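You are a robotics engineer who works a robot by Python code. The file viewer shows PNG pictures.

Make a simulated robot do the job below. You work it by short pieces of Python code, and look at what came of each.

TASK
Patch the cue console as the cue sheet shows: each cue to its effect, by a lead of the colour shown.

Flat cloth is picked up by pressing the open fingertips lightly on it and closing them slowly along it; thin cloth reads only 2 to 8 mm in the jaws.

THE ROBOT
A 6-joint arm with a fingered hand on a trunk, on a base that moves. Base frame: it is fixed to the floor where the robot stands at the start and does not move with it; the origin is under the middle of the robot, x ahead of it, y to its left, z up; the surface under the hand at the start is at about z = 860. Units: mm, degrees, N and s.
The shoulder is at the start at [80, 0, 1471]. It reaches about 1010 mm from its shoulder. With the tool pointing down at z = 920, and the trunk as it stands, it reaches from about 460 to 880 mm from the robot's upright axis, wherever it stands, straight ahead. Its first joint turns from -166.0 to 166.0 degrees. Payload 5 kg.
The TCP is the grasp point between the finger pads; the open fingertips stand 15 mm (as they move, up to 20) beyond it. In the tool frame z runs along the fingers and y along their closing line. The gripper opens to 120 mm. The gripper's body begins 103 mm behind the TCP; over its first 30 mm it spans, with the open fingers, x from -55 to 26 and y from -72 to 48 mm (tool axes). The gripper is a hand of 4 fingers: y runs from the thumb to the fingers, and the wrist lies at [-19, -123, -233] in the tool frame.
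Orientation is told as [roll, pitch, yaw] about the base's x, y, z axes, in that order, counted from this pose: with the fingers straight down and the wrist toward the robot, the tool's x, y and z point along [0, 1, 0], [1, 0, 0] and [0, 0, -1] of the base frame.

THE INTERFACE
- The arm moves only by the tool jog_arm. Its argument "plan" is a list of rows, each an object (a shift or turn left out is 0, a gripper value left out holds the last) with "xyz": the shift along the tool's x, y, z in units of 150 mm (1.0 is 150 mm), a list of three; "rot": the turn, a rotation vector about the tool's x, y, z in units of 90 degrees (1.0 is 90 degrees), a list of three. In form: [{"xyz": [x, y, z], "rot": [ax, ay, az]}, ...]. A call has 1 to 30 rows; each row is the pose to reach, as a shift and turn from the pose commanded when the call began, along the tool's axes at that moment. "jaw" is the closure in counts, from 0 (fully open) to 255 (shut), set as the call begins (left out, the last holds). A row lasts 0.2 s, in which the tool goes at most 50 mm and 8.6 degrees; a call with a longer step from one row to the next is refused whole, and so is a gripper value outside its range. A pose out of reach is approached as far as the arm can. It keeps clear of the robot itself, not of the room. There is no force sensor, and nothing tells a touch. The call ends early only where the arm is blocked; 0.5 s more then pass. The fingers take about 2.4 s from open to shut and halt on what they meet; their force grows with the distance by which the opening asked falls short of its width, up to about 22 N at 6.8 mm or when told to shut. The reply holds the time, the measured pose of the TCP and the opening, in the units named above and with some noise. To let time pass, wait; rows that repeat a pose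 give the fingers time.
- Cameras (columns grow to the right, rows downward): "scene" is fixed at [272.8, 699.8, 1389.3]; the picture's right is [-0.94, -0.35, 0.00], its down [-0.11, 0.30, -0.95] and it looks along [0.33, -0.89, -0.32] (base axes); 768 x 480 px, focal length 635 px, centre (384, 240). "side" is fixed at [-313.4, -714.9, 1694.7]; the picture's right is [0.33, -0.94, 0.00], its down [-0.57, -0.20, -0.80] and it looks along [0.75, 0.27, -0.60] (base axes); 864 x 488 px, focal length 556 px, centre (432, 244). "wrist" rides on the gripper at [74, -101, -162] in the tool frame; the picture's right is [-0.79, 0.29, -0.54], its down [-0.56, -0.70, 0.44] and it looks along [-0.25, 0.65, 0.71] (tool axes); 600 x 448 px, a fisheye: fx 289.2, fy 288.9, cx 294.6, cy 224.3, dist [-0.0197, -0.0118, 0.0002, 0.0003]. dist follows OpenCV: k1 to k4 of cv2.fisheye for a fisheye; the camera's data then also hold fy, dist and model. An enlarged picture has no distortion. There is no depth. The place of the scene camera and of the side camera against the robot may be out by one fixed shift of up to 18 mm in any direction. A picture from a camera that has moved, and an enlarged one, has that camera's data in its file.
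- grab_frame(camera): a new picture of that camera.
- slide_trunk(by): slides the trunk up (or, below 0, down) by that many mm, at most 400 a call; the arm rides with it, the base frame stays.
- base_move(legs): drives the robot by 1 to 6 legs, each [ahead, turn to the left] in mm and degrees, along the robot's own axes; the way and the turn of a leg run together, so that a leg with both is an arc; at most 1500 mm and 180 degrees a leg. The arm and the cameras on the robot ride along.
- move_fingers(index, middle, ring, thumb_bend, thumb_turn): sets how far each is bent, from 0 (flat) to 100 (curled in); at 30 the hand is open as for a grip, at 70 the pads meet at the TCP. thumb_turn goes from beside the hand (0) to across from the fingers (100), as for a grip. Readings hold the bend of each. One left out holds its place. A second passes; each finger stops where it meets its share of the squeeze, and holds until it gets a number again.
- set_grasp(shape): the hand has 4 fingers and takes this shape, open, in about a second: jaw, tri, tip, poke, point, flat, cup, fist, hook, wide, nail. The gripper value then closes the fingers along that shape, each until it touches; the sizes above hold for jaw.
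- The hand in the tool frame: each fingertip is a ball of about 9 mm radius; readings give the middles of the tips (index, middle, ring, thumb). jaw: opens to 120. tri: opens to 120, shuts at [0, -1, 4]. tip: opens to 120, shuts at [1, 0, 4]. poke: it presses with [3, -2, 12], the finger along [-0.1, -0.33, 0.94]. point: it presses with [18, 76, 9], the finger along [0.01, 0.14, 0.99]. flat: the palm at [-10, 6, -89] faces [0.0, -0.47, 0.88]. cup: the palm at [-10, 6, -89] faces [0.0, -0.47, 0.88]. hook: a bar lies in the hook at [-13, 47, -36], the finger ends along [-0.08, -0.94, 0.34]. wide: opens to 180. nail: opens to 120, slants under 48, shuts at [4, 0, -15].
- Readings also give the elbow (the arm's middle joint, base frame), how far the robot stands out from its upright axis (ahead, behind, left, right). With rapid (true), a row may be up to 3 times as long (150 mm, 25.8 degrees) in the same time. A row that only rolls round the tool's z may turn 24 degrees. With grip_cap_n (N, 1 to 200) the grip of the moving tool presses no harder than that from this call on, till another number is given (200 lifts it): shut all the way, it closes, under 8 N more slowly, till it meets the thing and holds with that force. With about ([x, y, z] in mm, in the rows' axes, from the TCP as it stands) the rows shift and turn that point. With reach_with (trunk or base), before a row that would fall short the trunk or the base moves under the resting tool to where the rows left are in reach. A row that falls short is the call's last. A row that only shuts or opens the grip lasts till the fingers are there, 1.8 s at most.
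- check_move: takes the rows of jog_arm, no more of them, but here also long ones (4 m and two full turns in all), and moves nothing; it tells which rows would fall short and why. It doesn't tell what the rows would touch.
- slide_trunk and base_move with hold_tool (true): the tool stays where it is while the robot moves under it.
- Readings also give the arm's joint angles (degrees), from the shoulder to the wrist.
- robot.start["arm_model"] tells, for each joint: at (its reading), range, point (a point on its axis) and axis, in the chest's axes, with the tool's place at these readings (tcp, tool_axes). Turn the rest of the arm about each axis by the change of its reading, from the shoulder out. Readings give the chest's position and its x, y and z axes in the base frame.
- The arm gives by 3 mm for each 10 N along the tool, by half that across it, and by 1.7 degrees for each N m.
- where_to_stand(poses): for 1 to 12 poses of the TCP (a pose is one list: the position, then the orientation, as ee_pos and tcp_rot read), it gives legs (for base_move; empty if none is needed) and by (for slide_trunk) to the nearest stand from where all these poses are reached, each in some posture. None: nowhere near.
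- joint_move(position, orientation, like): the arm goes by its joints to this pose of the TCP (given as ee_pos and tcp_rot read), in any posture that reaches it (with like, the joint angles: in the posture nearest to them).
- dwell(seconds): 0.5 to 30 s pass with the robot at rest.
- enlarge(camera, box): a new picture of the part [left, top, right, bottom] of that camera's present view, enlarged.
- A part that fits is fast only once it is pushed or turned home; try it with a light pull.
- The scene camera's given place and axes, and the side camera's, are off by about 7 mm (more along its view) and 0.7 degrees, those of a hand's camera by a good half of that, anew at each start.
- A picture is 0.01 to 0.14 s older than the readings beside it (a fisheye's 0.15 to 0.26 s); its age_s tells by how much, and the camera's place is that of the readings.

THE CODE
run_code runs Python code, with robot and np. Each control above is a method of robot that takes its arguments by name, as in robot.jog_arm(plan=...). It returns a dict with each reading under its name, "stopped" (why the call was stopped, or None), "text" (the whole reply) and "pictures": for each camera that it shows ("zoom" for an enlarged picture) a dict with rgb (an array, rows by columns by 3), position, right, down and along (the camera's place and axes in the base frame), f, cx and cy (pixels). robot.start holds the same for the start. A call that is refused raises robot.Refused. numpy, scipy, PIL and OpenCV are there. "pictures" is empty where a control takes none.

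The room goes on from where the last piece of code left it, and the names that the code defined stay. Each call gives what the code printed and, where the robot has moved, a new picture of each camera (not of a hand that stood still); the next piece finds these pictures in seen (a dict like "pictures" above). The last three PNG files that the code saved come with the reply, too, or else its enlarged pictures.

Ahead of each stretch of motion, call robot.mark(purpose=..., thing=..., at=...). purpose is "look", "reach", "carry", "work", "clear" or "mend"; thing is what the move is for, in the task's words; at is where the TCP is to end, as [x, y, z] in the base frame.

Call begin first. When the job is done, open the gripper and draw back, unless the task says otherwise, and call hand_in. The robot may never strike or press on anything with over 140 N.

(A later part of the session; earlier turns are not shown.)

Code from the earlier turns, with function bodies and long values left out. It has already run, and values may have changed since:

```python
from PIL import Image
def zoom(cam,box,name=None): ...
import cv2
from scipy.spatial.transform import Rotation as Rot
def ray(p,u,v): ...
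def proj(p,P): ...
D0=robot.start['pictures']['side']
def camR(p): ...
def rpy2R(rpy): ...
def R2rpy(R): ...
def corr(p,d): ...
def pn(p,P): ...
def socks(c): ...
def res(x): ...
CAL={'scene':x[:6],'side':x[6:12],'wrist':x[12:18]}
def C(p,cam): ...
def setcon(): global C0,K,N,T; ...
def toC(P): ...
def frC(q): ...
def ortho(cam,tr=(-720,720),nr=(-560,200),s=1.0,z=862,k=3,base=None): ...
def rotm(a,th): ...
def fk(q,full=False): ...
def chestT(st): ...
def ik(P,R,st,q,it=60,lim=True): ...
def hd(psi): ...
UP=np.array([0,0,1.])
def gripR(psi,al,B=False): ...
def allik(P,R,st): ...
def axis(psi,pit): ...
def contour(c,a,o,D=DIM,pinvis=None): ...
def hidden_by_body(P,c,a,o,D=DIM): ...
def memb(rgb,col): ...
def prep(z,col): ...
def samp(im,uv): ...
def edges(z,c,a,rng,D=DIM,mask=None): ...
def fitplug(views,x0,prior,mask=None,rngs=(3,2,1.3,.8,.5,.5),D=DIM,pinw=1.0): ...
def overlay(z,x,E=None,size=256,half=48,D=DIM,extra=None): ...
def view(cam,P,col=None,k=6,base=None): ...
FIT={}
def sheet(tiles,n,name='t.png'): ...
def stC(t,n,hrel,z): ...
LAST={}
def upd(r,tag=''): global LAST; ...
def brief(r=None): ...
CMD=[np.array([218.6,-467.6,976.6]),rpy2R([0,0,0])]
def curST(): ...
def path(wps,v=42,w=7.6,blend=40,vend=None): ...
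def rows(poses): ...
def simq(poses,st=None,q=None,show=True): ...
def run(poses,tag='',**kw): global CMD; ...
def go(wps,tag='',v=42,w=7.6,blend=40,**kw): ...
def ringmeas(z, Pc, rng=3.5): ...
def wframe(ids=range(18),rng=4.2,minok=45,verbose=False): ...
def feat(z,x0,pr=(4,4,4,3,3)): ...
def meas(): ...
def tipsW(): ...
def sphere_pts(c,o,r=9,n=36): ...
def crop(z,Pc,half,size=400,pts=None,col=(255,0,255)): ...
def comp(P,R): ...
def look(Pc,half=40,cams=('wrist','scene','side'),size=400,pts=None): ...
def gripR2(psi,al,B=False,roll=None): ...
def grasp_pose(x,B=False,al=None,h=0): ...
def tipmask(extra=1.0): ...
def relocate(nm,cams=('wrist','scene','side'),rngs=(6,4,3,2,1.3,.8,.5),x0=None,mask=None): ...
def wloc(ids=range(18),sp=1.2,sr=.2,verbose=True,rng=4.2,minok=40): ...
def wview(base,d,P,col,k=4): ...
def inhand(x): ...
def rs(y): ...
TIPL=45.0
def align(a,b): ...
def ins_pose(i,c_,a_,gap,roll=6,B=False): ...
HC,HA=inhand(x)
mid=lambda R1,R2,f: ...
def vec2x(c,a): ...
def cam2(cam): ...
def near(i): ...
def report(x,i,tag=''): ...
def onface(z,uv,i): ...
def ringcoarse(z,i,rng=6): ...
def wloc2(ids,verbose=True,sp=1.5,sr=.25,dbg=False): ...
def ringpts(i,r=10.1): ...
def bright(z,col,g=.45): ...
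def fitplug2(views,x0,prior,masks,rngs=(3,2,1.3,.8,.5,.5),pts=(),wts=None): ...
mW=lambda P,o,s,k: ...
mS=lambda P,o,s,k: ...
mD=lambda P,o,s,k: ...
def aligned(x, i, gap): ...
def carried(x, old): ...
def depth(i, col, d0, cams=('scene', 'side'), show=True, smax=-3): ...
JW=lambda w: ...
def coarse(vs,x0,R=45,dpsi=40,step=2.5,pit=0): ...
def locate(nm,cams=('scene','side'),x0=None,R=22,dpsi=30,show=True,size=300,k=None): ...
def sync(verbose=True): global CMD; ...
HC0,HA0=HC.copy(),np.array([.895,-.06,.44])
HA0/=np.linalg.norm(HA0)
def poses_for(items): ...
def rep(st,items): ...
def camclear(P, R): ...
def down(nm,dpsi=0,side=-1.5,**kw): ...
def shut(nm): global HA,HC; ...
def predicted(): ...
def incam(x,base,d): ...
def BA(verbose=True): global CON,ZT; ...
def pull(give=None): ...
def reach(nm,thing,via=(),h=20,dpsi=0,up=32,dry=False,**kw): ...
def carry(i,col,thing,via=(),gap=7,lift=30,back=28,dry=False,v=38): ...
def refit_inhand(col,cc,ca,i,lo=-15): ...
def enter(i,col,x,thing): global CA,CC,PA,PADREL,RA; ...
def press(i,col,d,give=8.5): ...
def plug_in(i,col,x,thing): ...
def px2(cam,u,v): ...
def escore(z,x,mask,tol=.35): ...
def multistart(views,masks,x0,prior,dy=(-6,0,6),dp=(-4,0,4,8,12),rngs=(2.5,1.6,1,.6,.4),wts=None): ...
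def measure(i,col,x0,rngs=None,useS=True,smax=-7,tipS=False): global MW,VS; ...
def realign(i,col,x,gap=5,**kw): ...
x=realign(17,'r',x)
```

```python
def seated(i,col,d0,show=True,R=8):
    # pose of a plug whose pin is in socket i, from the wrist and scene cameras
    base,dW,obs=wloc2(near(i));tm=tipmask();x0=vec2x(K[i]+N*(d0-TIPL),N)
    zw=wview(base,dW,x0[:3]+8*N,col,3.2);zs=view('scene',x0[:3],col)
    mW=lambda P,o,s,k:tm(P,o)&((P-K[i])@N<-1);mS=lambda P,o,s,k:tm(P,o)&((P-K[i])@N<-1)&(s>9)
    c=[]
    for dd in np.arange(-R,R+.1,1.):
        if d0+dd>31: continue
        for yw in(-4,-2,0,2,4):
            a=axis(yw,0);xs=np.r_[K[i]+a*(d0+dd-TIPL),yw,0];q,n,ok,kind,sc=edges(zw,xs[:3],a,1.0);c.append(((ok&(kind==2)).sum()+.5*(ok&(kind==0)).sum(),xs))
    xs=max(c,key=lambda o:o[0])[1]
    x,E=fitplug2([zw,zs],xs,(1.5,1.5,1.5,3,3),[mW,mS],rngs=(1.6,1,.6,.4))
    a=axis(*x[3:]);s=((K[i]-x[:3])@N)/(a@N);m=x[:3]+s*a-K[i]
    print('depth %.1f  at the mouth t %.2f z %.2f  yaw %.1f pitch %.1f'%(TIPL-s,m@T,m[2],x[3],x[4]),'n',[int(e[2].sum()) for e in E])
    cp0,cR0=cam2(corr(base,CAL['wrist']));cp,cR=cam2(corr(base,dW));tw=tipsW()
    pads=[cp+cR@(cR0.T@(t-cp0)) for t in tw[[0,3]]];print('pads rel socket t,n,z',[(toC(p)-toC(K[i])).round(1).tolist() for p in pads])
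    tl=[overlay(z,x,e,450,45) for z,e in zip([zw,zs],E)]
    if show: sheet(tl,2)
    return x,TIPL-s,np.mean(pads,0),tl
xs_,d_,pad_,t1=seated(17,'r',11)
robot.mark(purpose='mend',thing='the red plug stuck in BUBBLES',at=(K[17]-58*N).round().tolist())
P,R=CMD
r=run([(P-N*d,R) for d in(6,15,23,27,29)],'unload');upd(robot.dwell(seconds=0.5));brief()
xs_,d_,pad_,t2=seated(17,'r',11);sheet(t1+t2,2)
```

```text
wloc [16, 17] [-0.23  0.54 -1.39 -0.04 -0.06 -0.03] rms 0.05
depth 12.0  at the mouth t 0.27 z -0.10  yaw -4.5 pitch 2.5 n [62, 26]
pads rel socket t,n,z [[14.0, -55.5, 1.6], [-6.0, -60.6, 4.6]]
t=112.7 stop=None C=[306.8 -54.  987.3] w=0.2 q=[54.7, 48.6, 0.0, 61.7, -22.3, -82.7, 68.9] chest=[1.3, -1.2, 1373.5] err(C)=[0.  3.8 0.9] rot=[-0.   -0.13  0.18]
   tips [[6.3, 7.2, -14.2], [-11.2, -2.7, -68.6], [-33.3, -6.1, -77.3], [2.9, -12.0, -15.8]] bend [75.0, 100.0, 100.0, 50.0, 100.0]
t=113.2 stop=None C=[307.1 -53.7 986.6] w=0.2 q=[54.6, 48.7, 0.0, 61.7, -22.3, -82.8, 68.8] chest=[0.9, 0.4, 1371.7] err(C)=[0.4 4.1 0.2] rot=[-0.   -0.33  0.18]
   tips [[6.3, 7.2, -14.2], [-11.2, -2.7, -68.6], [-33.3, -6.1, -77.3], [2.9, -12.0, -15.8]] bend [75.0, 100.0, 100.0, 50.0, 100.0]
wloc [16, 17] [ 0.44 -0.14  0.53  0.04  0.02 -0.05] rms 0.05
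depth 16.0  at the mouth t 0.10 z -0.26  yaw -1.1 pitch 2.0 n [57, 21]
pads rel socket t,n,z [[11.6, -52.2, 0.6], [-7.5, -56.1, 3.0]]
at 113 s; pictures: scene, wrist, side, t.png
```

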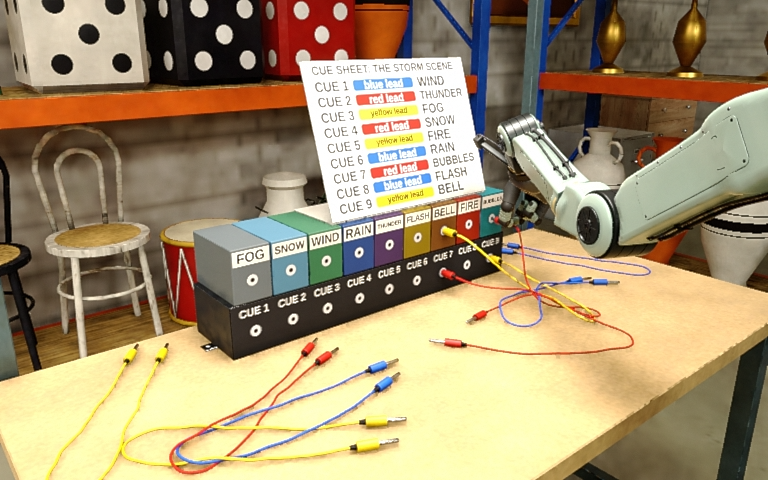

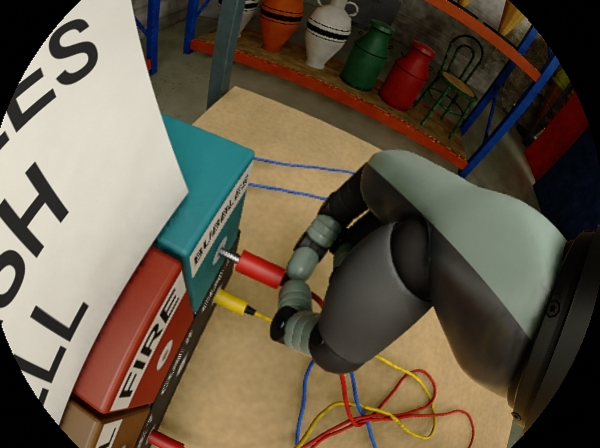

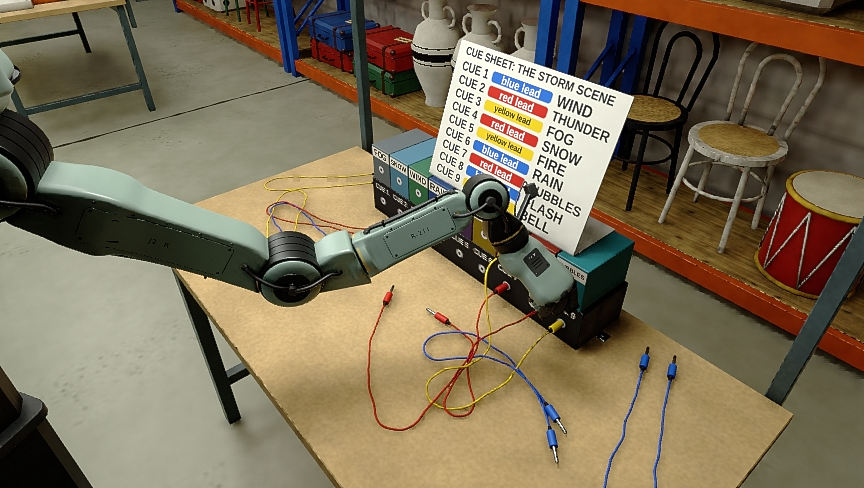

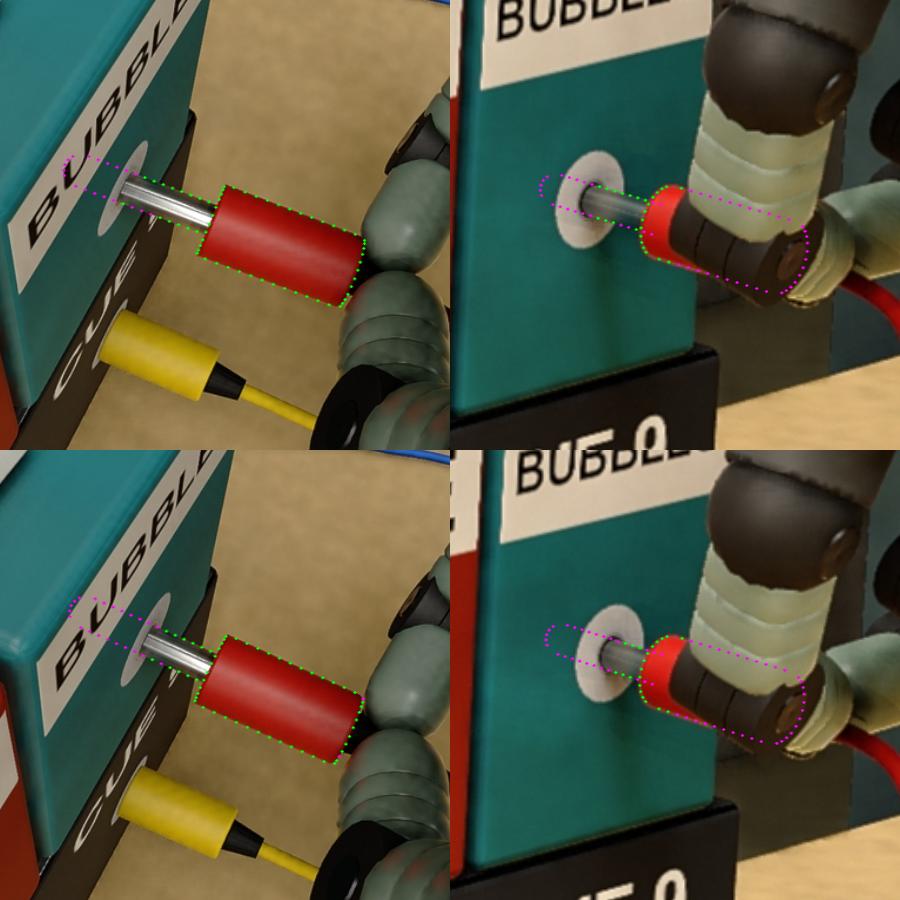

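```python
PADM=np.array([4.3,-2.7,-15.6])
print('model pads now',toC(CMD[0]+CMD[1]@PADM)-toC(K[17]))
def press_pose(i,d,B=False,al=27,lead=8,dz=-1.0):
    R=gripR(-lead if B else lead,al,B)
    return K[i]+N*(d-TIPL-26)+UP*dz-R@PADM,R
def give(): return -((meas()[0]-CMD[0])@N)
def push(total,steps=3,lim=5.0):
    P,R=CMD;done=0
    for k in range(steps):
        L=total/steps
        run([(P+N*(done+L*f),R) for f in(.3,.7,1)],'push');done+=L
        g=give()
        if k<steps-1 and g>lim+(2 if k==steps-2 else 0)*0: print('resists: give %.1f after %.1f'%(g,done));break
    upd(robot.dwell(seconds=0.5));return done
P,R=CMD;P2,R2=press_pose(17,16)
print(camclear(P2+N*20,R2),np.degrees(Rot.from_matrix(R.T@R2).magnitude()))
ps=[(P+N*3,R)]+[(P+(P2-P)*f+N*3*(1-f)-N*2*np.sin(np.pi*f),mid(R,R2,f)) for f in(.15,.45,.75,.95,1)]
r=run(ps,'square',jaw=JW(14))
r=run([tuple(CMD)],'close',jaw=255,grip_cap_n=4)
xs_,d_,pad_,t1=seated(17,'r',16)
```

```text
model pads now [  0.68 -58.38   2.3 ]
(np.float64(99.2), np.float64(67.2)) 14.269548034815218
t=114.6 stop=None C=[309.7 -53.  984.1] w=15.2 q=[52.2, 42.9, 0.0, 67.8, -30.2, -77.7, 82.7] chest=[-0.6, 0.2, 1372.8] err(C)=[ 1.6 -0.9  0.5] rot=[ 0.26 -0.2   0.15]
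   tips [[5.2, 15.9, -15.5], [-11.4, -4.7, -56.1], [-33.1, -7.7, -65.5], [3.0, -17.5, -16.0]] bend [73.0, 93.0, 95.0, 48.0, 100.0]
t=115.9 stop=None C=[309.5 -53.  983.6] w=0.2 q=[52.3, 42.9, 0.0, 67.7, -30.1, -77.7, 82.6] chest=[-0.5, 0.2, 1372.8] err(C)=[ 1.5 -0.9 -0. ] rot=[ 0.26 -0.3   0.15]
   tips [[6.4, 5.9, -14.6], [-10.2, -5.2, -58.5], [-33.0, -7.9, -67.1], [2.0, -15.3, -15.9]] bend [76.0, 94.0, 96.0, 48.0, 100.0]
wloc [7, 16, 17] [ 1.92  0.18 -0.27 -0.09 -0.01 -0.03] rms 0.07
depth 15.6  at the mouth t 0.02 z -0.45  yaw 1.6 pitch 0.6 n [55, 15]
pads rel socket t,n,z [[10.2, -56.6, -0.8], [-11.4, -58.2, -1.5]]
at 116 s; pictures: scene, wrist, side, t.png
```

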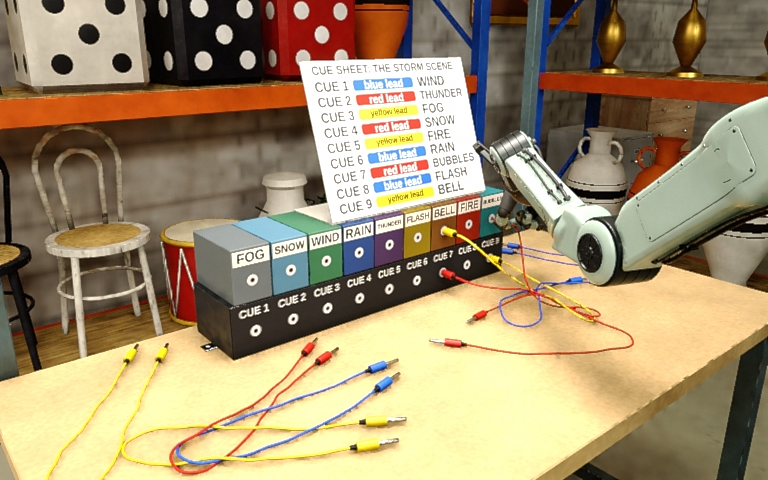

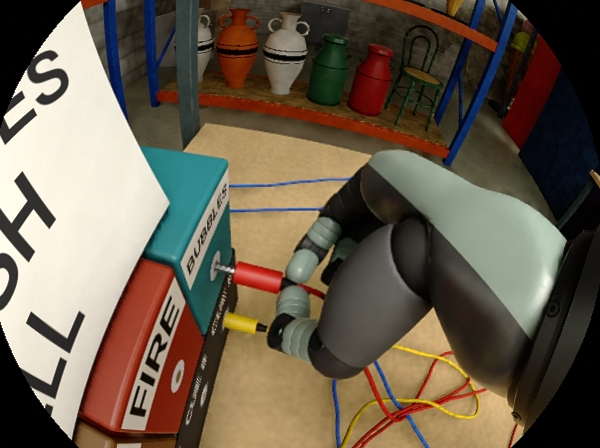

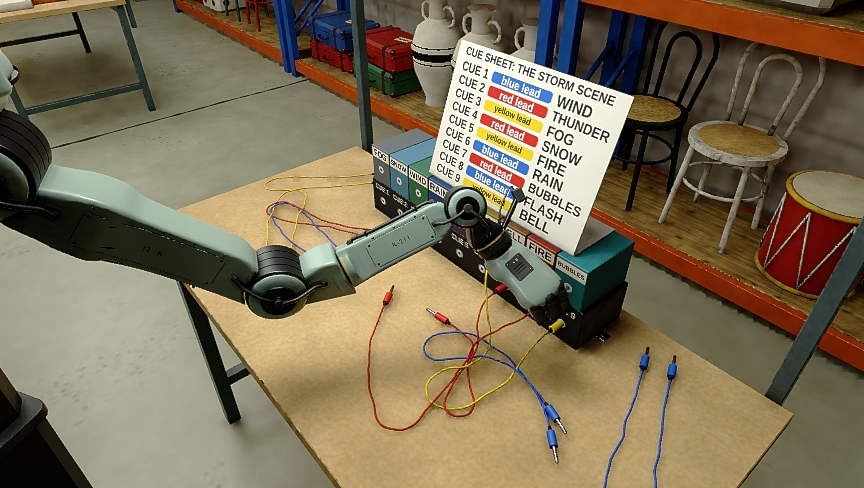

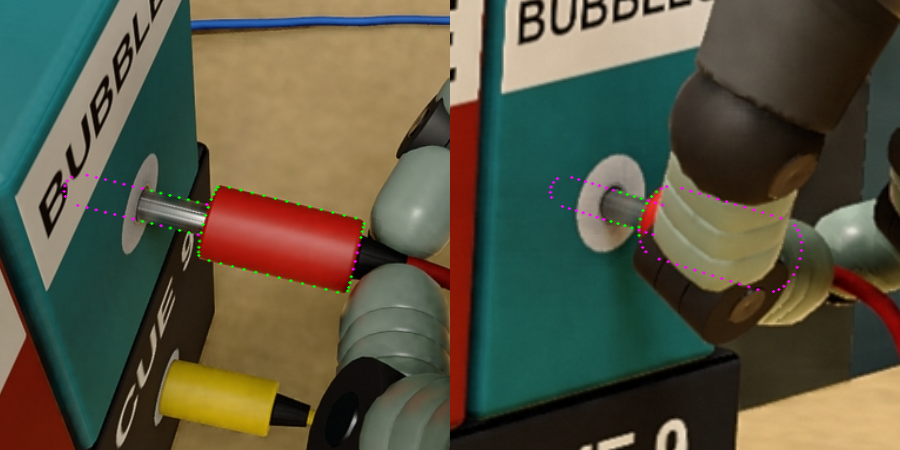

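```python
robot.mark(purpose='work',thing='plug the red lead into BUBBLES',at=(K[17]-36*N).round().tolist())
done=push(23,3);brief()
xs_,d_,pad_,t1=seated(17,'r',15.6+done-5)
```

```text
t=117.0 stop=None C=[309.3 -47.6 983.8] w=0.1 q=[52.1, 43.9, 0.0, 65.7, -30.4, -77.0, 83.3] chest=[-1.5, 0.4, 1373.7] err(C)=[ 1.2 -3.1  0.2] rot=[ 0.22 -0.3   0.24]
   tips [[6.4, 5.9, -14.6], [-11.2, -3.7, -65.6], [-32.5, -6.8, -73.4], [1.6, -14.1, -17.8]] bend [75.0, 98.0, 100.0, 48.0, 100.0]
t=118.0 stop=None C=[310.4 -42.5 985.4] w=0.5 q=[51.9, 44.9, 0.0, 63.7, -30.6, -76.2, 84.0] chest=[-1.6, 1.0, 1372.9] err(C)=[ 2.3 -5.7  1.8] rot=[ 0.22 -0.2   0.24]
   tips [[5.6, 6.8, -13.8], [-11.2, -3.7, -65.6], [-32.5, -6.8, -73.4], [-0.9, -13.5, -18.0]] bend [75.0, 98.0, 100.0, 48.0, 100.0]
resists: give 5.7 after 15.3
t=118.5 stop=None C=[309.5 -43.1 986.1] w=0.5 q=[51.9, 44.9, 0.0, 63.6, -30.7, -76.2, 84.1] chest=[-1.4, 0.9, 1372.9] err(C)=[ 1.5 -6.2  2.5] rot=[ 0.22 -0.2   0.24]
   tips [[5.6, 6.8, -13.8], [-11.2, -3.7, -65.6], [-32.5, -6.8, -73.4], [0.4, -14.1, -17.3]] bend [75.0, 98.0, 100.0, 48.0, 100.0]
wloc [16, 17] [ 0.41 -0.93 -0.74  0.08  0.02 -0.  ] rms 0.07
depth 22.1  at the mouth t -0.20 z 0.58  yaw -1.8 pitch 1.9 n [49, 5]
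pads rel socket t,n,z [[11.8, -45.5, 1.8], [-9.8, -48.7, 2.7]]
at 118 s; pictures: scene, wrist, side, t.png
```

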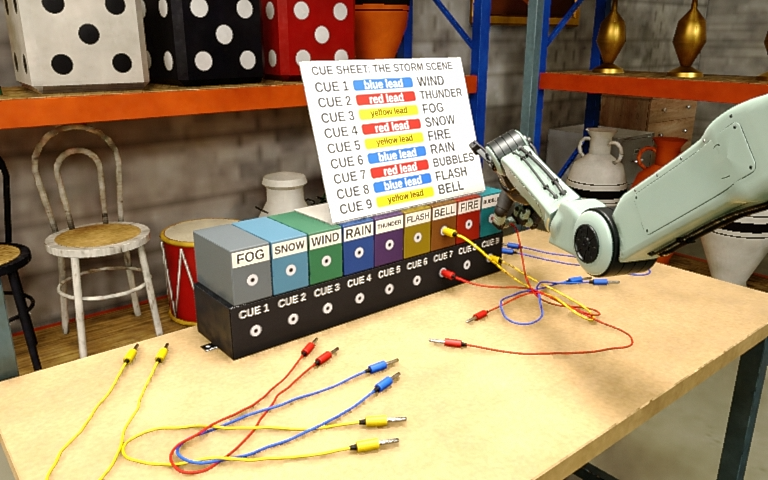

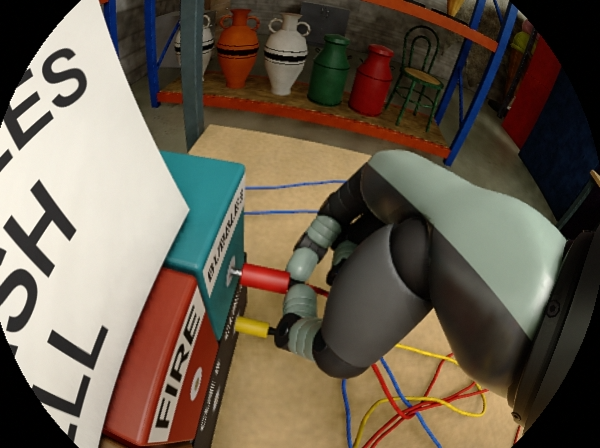

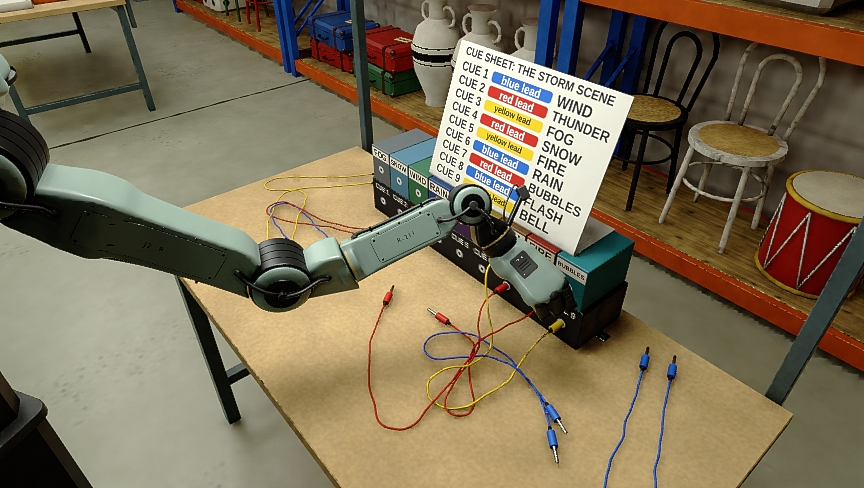

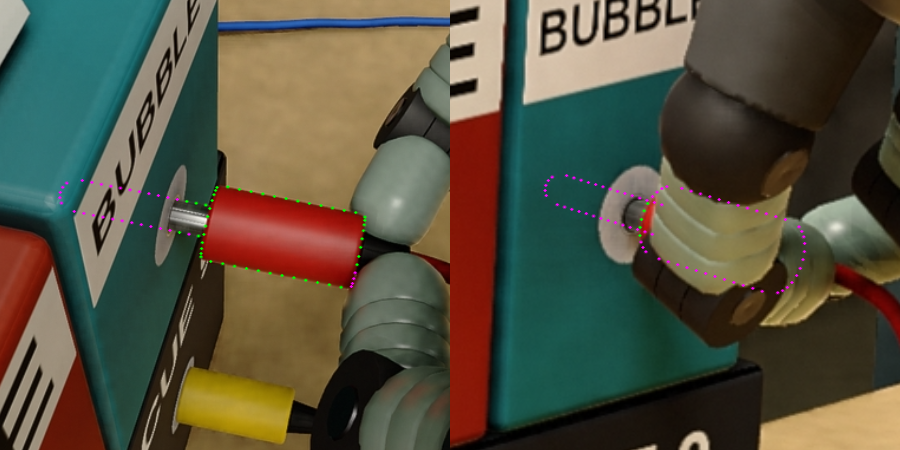

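```python
P,R=CMD;lat=-1.5*T-1.2*UP
r=run([(P+N*1+lat*.6,R),(P+N*3+lat,R),(P+N*5,R)][:2]+[(P+N*5+lat,R)],'push')
if give()<8.5: r=run([(P+N*d+lat,R) for d in(7,9,10)],'push')
upd(robot.dwell(seconds=0.5));brief()
xs_,d_,pad_,t1=seated(17,'r',28)
```

```text
t=119.4 stop=None C=[308.2 -38.1 983.9] w=0.9 q=[51.6, 45.6, 0.0, 62.3, -30.9, -75.8, 84.7] chest=[-1.6, 1.2, 1373.8] err(C)=[ 1.6 -6.3  1.5] rot=[0.22 0.   0.24]
   tips [[5.6, 6.8, -13.8], [-11.2, -3.7, -65.6], [-32.5, -6.8, -73.4], [0.4, -14.1, -17.3]] bend [75.0, 98.0, 100.0, 48.0, 100.0]
t=120.2 stop=None C=[308.  -33.6 985.2] w=1.2 q=[51.5, 46.2, 0.0, 61.0, -31.1, -75.3, 85.2] chest=[-2.5, 1.4, 1373.3] err(C)=[ 1.5 -6.8  2.8] rot=[ 0.22 -0.1   0.24]
   tips [[5.6, 6.8, -13.8], [-11.2, -3.7, -65.6], [-32.5, -6.8, -73.4], [0.4, -14.1, -17.3]] bend [75.0, 98.0, 100.0, 48.0, 100.0]
t=120.7 stop=None C=[308.  -33.6 985.2] w=1.2 q=[51.5, 46.2, 0.0, 61.0, -31.1, -75.2, 85.2] chest=[-2.6, 1.4, 1373.3] err(C)=[ 1.5 -6.8  2.8] rot=[0.35 0.   0.19]
   tips [[5.6, 6.8, -13.8], [-11.2, -3.7, -65.6], [-32.5, -6.8, -73.4], [0.4, -14.1, -17.3]] bend [75.0, 98.0, 100.0, 48.0, 100.0]
wloc [16] [-0.07 -0.8   0.45  0.07  0.    0.02] rms 0.02
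depth 29.6  at the mouth t 0.04 z -0.02  yaw -0.4 pitch 1.6 n [27, 0]
pads rel socket t,n,z [[10.8, -35.6, -0.2], [-10.7, -38.9, 0.7]]
at 121 s; pictures: scene, wrist, side, t.png
```

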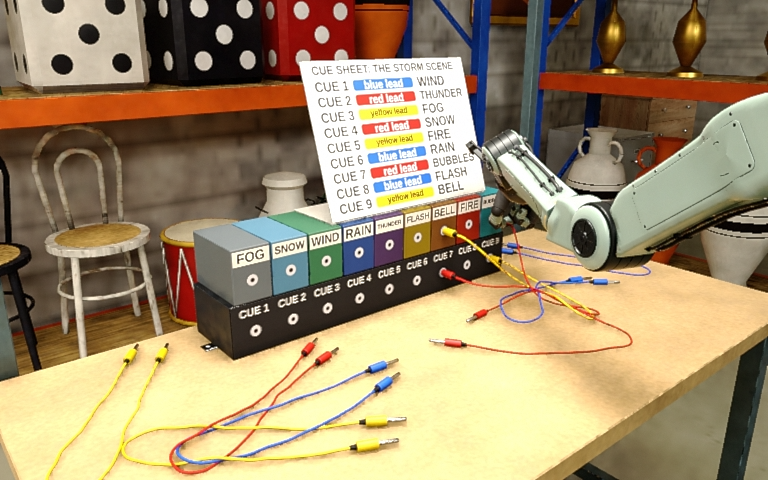

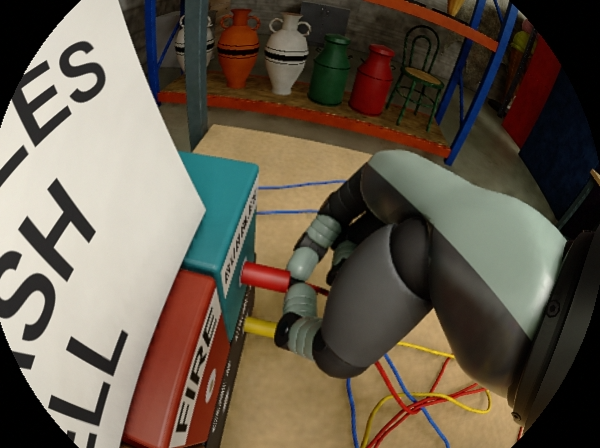

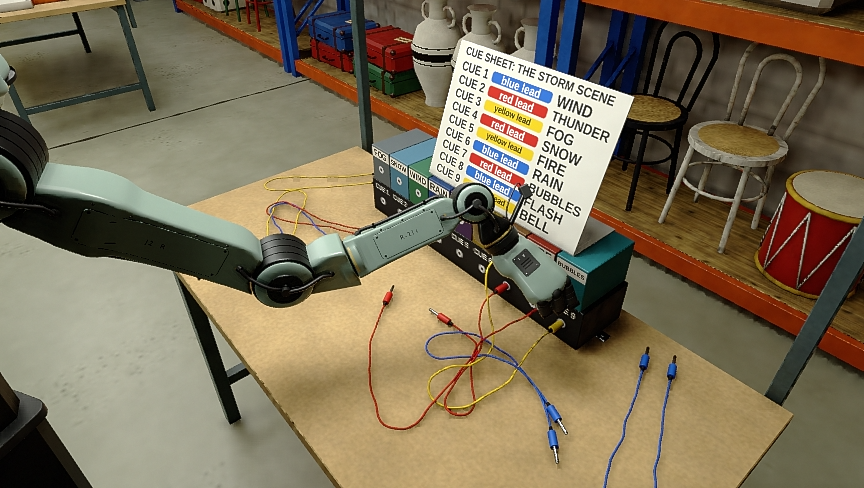

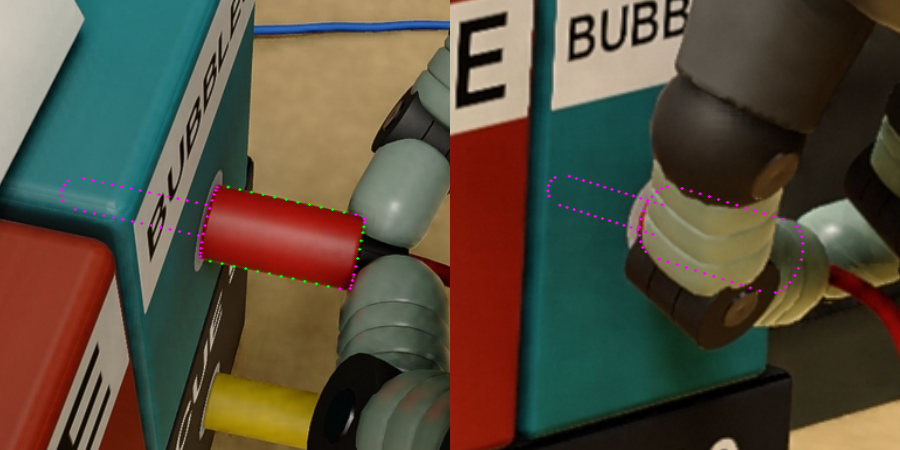

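```python
Image.fromarray(ortho('side',tr=(-150,720),nr=(-540,180),s=1.2)).save('o2.png')
tl=[]
a=px2('side',554,414);tl+=locate('B2a',x0=(a[0],a[1],110),show=False,size=250)
a=px2('side',553,440);tl+=locate('B2b',x0=(a[0],a[1],125),show=False,size=250)
a=px2('side',442,320);tl+=locate('R2a',x0=(a[0],a[1],-85),show=False,size=250)
tl+=locate('R2b',show=False,size=250)
sheet(tl,4)
```

```text
B2a ('scene', 'side') [ 423.32 -156.15  867.54] psi 111.1 score 1.31 n [69, 72] moved 30.6
B2b ('scene', 'side') [ 456.21 -199.04  867.65] psi 130.3 score 1.39 n [74, 72] moved 62.9
R2a ('scene', 'side') [ 113.79 -147.29  867.61] psi -95.9 score 1.30 n [68, 70] moved 91.2
R2b ('scene', 'side') [ -17.28 -200.71  867.55] psi -35.3 score 1.39 n [70, 59] moved 0.4
at 121 s; pictures: o2.png, t.png
```

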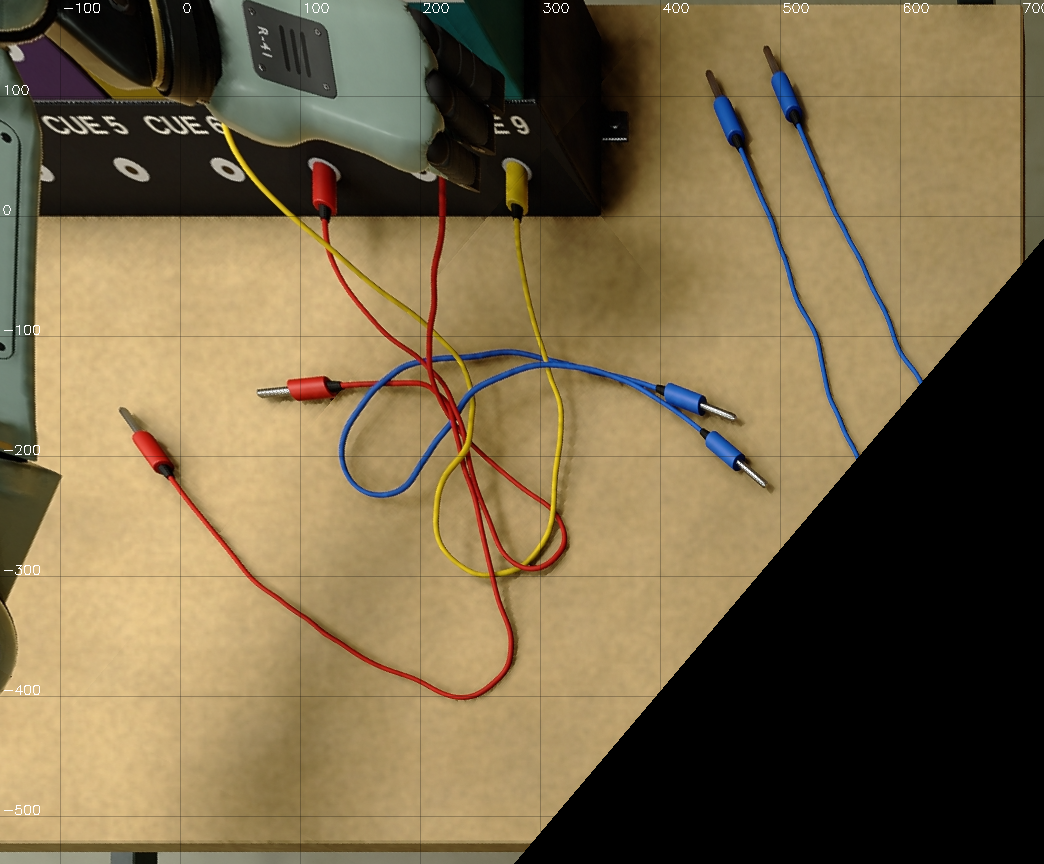

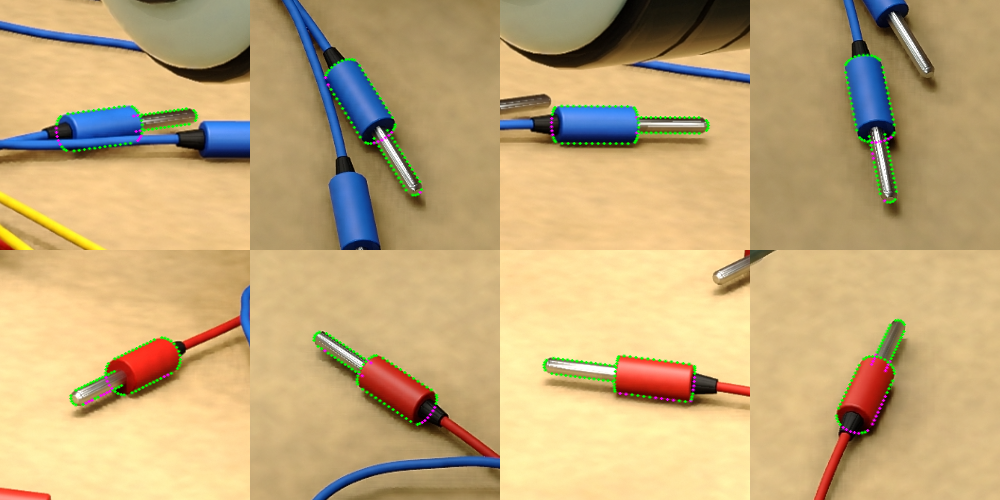

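```python
zoom('side',[410,315,530,425],'x1');zoom('scene',[480,265,610,346],'x2');zoom('wrist',[330,320,520,448],'x3')
```

```text
at 121 s; pictures: x1.png, x2.png, x3.png
```

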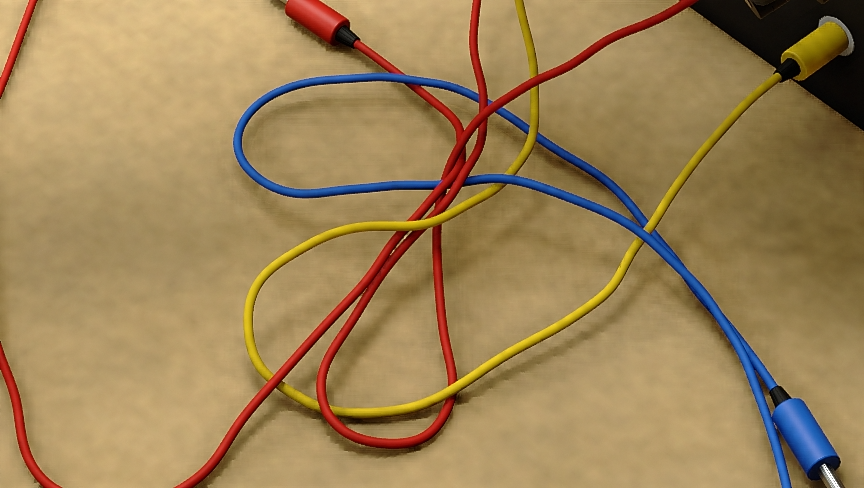

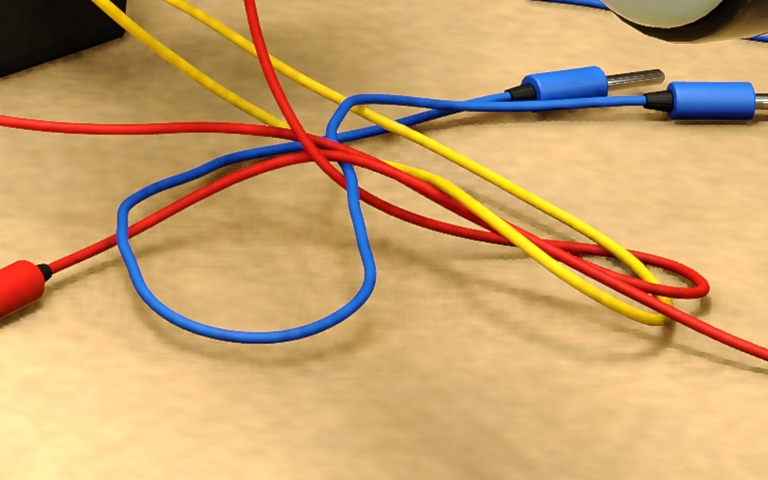

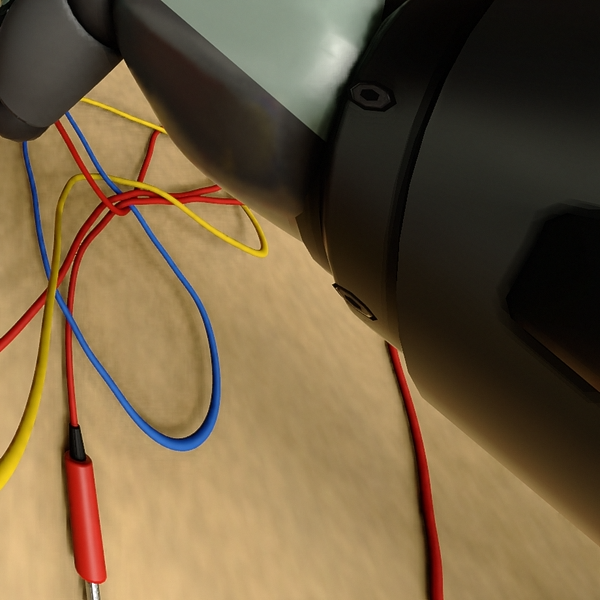

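```python
cD=C(D0,'side')
for uv in[(47,412),(60,487),(20,385),(0,372),(25,460)]:
    o,d=ray(cD,*uv);h=d[:2]/np.linalg.norm(d[:2]);s=-(o[:2]@d[:2])/(d[:2]@d[:2]);print(uv,'closest to axis',(o+s*d).round(0),'r %.0f'%np.linalg.norm((o+s*d)[:2]))
zoom('side',[0,300,330,488],'x1')
ALB=35
HCB=np.array([2.9,-2.5,-9.4]);HAB=np.array([-np.cos(np.radians(ALB)),0,np.sin(np.radians(ALB))])
def poses_for(items):
    out=[]
    for it in items:
        if isinstance(it,int): out.append((it,ins_pose(it,HC0,HA0,-16)))
        elif it[0]=='#': out.append((it,ins_pose(int(it[1:]),HCB,HAB,-16,B=True)))
        elif it[-1]=='B': out.append((it,grasp_pose(FIT[it[:-1]],B=True,al=ALB)))
        else: out.append((it,grasp_pose(FIT[it])))
    return out
rep(curST(),['R2a',3,'B2bB','B2aB','#5','#12','R1bB','R1aB','B1bB','B1aB','Y2aB','Y2bB','#4','#16','#13','#1','#0','#11'])
```

```text
(47, 412) closest to axis [-13.   5. 997.] r 14
(60, 487) closest to axis [-51.  18. 842.] r 54
(20, 385) closest to axis [ -21.    8. 1068.] r 22
(0, 372) closest to axis [ -30.   12. 1105.] r 33
(25, 460) closest to axis [-65.  21. 938.] r 69
   R2a: [63, 31, 66, 42, -82, -30] elbow [  63. -544. 1046.]
   3: [20, 38, 64, -36, -87, 111] elbow [-120. -476. 1074.]
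   B2bB: [65, 42, 49, -38, -57, 5] elbow [ 101. -502. 1097.]
   B2aB: [64, 38, 56, -24, -50, -16] elbow [  88. -515. 1078.]
   #5: [52, 45, 51, 42, -81, -127] elbow [  48. -456. 1115.]
   #12: [39, 41, 75, 36, -89, -104] elbow [ -25. -457. 1092.]
   R1bB: [6, 25, 79, -33, -67, -5] elbow [-154. -562. 1020.]
   R1aB: [11, 28, 74, -20, -57, -23] elbow [-143. -540. 1030.]
   B1bB: [0, 9, 103, -38, -79, 0] elbow [-119. -665.  977.]
   B1aB: [4, 19, 88, -44, -85, 13] elbow [-145. -600. 1001.]
   Y2aB: --
   Y2bB: --
   #4: [46, 40, 60, 40, -81, -119] elbow [   8. -468. 1089.]
   #16: [63, 67, 22, 44, -84, -140] elbow [ 143. -423. 1252.]
   #13: [46, 44, 70, 39, -91, -110] elbow [  12. -453. 1105.]
   #1: [25, 37, 67, 31, -71, -100] elbow [ -96. -477. 1071.]
   #0: [18, 39, 63, 27, -66, -94] elbow [-132. -471. 1081.]
   #11: [32, 40, 77, 33, -86, -98] elbow [ -62. -459. 1087.]
at 121 s; pictures: x1.png
```

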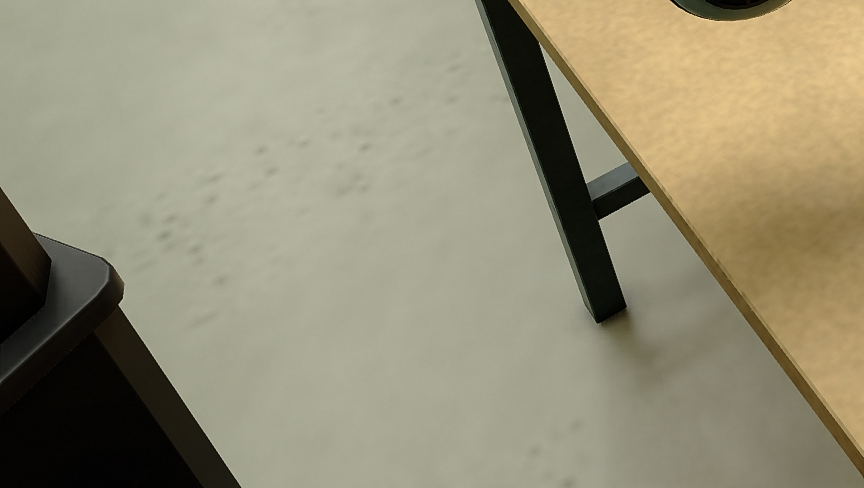

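```python
pull()
Pg,Rg=grasp_pose(FIT['R2a']);R=CMD[1]
via=[(frC([235,-175,1015]),mid(R,Rg,.5)),(frC([125,-170,965]),mid(R,Rg,.97))]
tl=reach('R2a','first plug of the red lead for cue 4',via=via)
o,t1=depth(17,'r',29,('scene','side'),show=False);sheet(tl+[cv2.resize(t,(400,400)) for t in t1],3)
```

```text
t=121.9 stop=None C=[307.7 -36.  984. ] w=0.0 q=[51.6, 45.2, 0.0, 63.0, -31.2, -75.9, 84.5] chest=[-1.0, -0.2, 1372.5] err(C)=[1.1 2.1 1.6] rot=[-0.09 -0.1  -0.03]
   tips [[5.6, 7.2, -12.7], [-10.8, -4.6, -67.2], [-32.7, -4.4, -76.0], [1.2, -13.2, -17.0]] bend [75.0, 99.0, 100.0, 48.0, 100.0]
rows 20 maxerr 0.0 qmin [ 51.  26.  63. -31. -94. -29.] qmax [ 68.  45. 103.  42. -76.  85.] maxstep 9 elbow [  61. -577. 1025.]
cam 99.3 72.8
t=126.8 stop=None C=[ 111.8 -145.8  876.5] w=27.8 q=[63.0, 31.4, 0.0, 70.1, 41.5, -84.6, -27.1] chest=[-1.0, -0.4, 1372.5] err(C)=[-1.2  1.3  0.6] rot=[0.05 0.2  0.13]
   tips [[4.4, 23.5, -15.2], [-11.6, -4.3, -55.9], [-33.2, -8.9, -66.1], [2.5, -24.6, -15.3]] bend [71.0, 93.0, 95.0, 48.0, 100.0]
R2a ('wrist',) [ 114.   -146.18  867.5 ] psi -96.0 score 0.92 n [67] moved 1.1
scene depth 29.7 tilt [0.33 1.19] n 20 44
side depth 29.5 tilt [-0.75 -0.21] n 20 44
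at 127 s; pictures: scene, wrist, side, t.png
```

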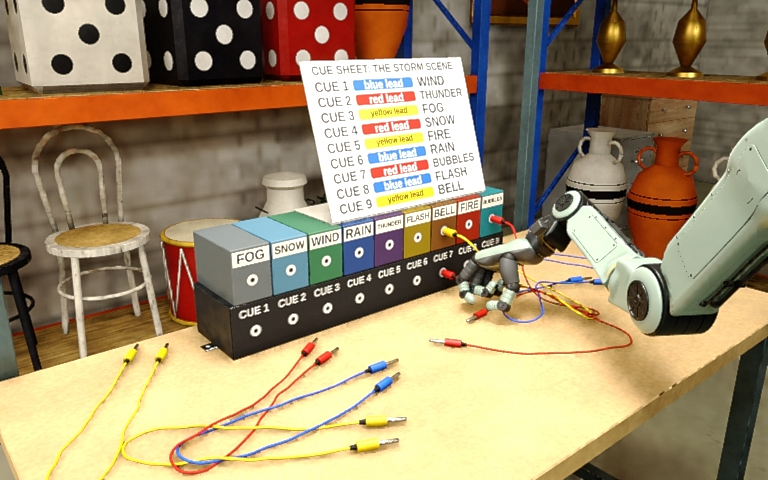

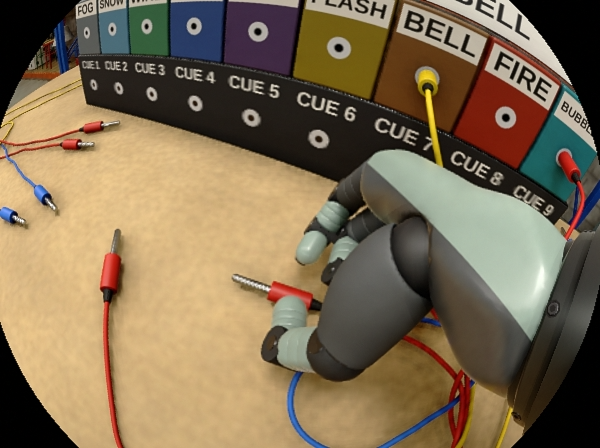

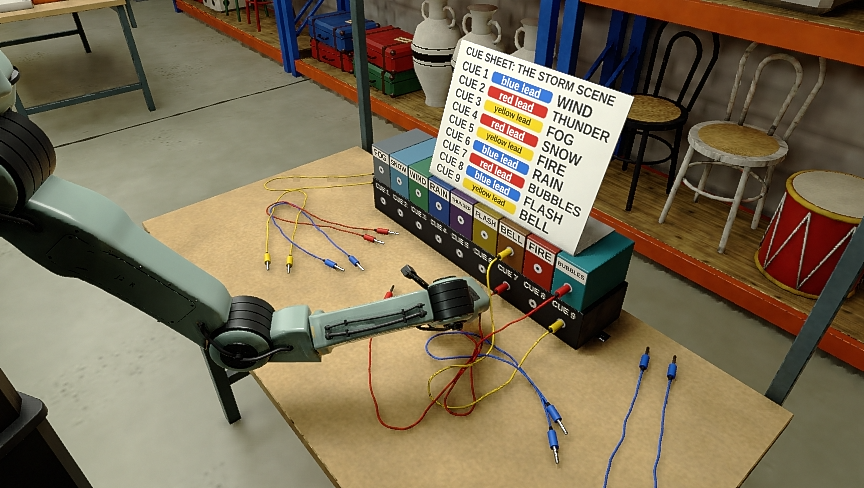

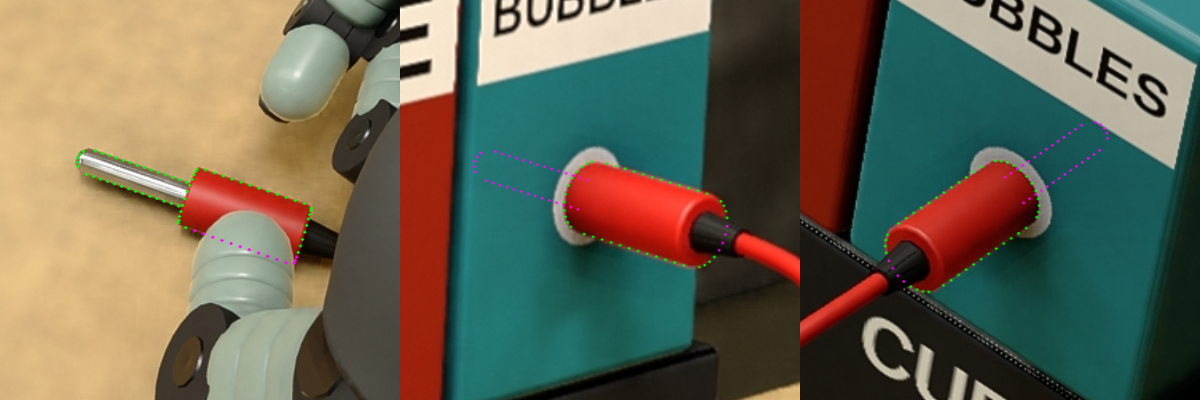

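```python
h=down('R2a')
if h<875.6:
    t=shut('R2a');sheet([t],1,'g.png')
    if 5<LAST['gripper_width']<11:
        Pi,Ri=ins_pose(3,HC,HA,7);R=CMD[1]
        x=carry(3,'r','first plug of the red lead to cue 4',via=[(frC([40,-143,893]),R),(frC([-140,-135,897]),mid(R,Ri,.25))],lift=22,back=30,v=34)
```

```text
rows 4 maxerr 0.0 qmin [ 63.  31.  67.  42. -84. -30.] qmax [ 63.  31.  70.  42. -82. -28.] maxstep 1 elbow [  63. -544. 1044.]
t=128.3 stop=None C=[ 113.9 -147.   856.3] w=27.8 q=[63.1, 31.0, 0.0, 67.2, 41.7, -82.2, -29.3] chest=[-1.0, -0.3, 1372.5] err(C)=[-0.1  0.4  0.4] rot=[-0.05  0.1   0.31]
   tips [[4.4, 23.5, -15.2], [-11.6, -4.3, -55.9], [-33.2, -8.9, -66.1], [2.5, -24.6, -15.3]] bend [71.0, 93.0, 95.0, 48.0, 100.0]
pads along,lat,z [[-2.9, 22.7, 871.8], [-4.4, -25.4, 871.1]]
t=130.0 stop=None C=[ 114.2 -146.9  856.3] w=7.8 q=[63.1, 31.1, 0.0, 67.2, 41.7, -82.2, -29.3] chest=[-1.1, -0.3, 1372.5] err(C)=[0.2 0.6 0.4] rot=[-0.05  0.1   0.31]
   tips [[5.2, 11.1, -13.7], [-9.8, -4.0, -62.0], [-33.0, -8.5, -70.4], [2.1, -17.0, -17.0]] bend [74.0, 96.0, 98.0, 48.0, 100.0]
in hand [  4.67  -2.64 -10.19] [ 0.89 -0.08  0.45] n 62
rows 23 maxerr 0.0 qmin [ 18.  14.  66. -37. -92. -29.] qmax [ 63.  37. 102.  42. -72. 112.] maxstep 11 elbow [ -72. -614.  986.]
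cam 30.4 99
t=134.9 stop=None C=[-74.1 -52.  894.1] w=7.0 q=[19.0, 33.2, 0.0, 72.0, -36.9, -90.4, 110.6] chest=[-1.1, -0.2, 1372.5] err(C)=[ 0.7 -0.2  0.3] rot=[-0.03  0.03  0.09]
   tips [[5.2, 11.1, -13.7], [-10.3, -2.9, -70.0], [-32.6, -5.3, -78.4], [2.2, -15.3, -17.2]] bend [74.0, 100.0, 100.0, 48.0, 100.0]
wloc [2, 3, 4, 5, 11, 12, 13, 14] [-0.62  1.48 -0.12  0.11  0.12  0.07] rms 0.54
w 51 tip-socket t,n,z [-2.8  -5.49  1.03] yaw -4.2 pitch 1.9
w 50 tip-socket t,n,z [-3.32 -5.75  2.22] yaw -5.8 pitch 5.4
w 49 tip-socket t,n,z [-3.3  -5.73  2.2 ] yaw -5.7 pitch 5.3
w+s 51+12 tip-socket t,n,z [-2.87 -5.52  1.29] yaw -3.9 pitch 1.5
used tip-socket t,n,z [-2.85 -5.51  1.2 ] yaw -4.0 pitch 1.7
at 136 s; pictures: scene, wrist, side, g.png, t.png
```

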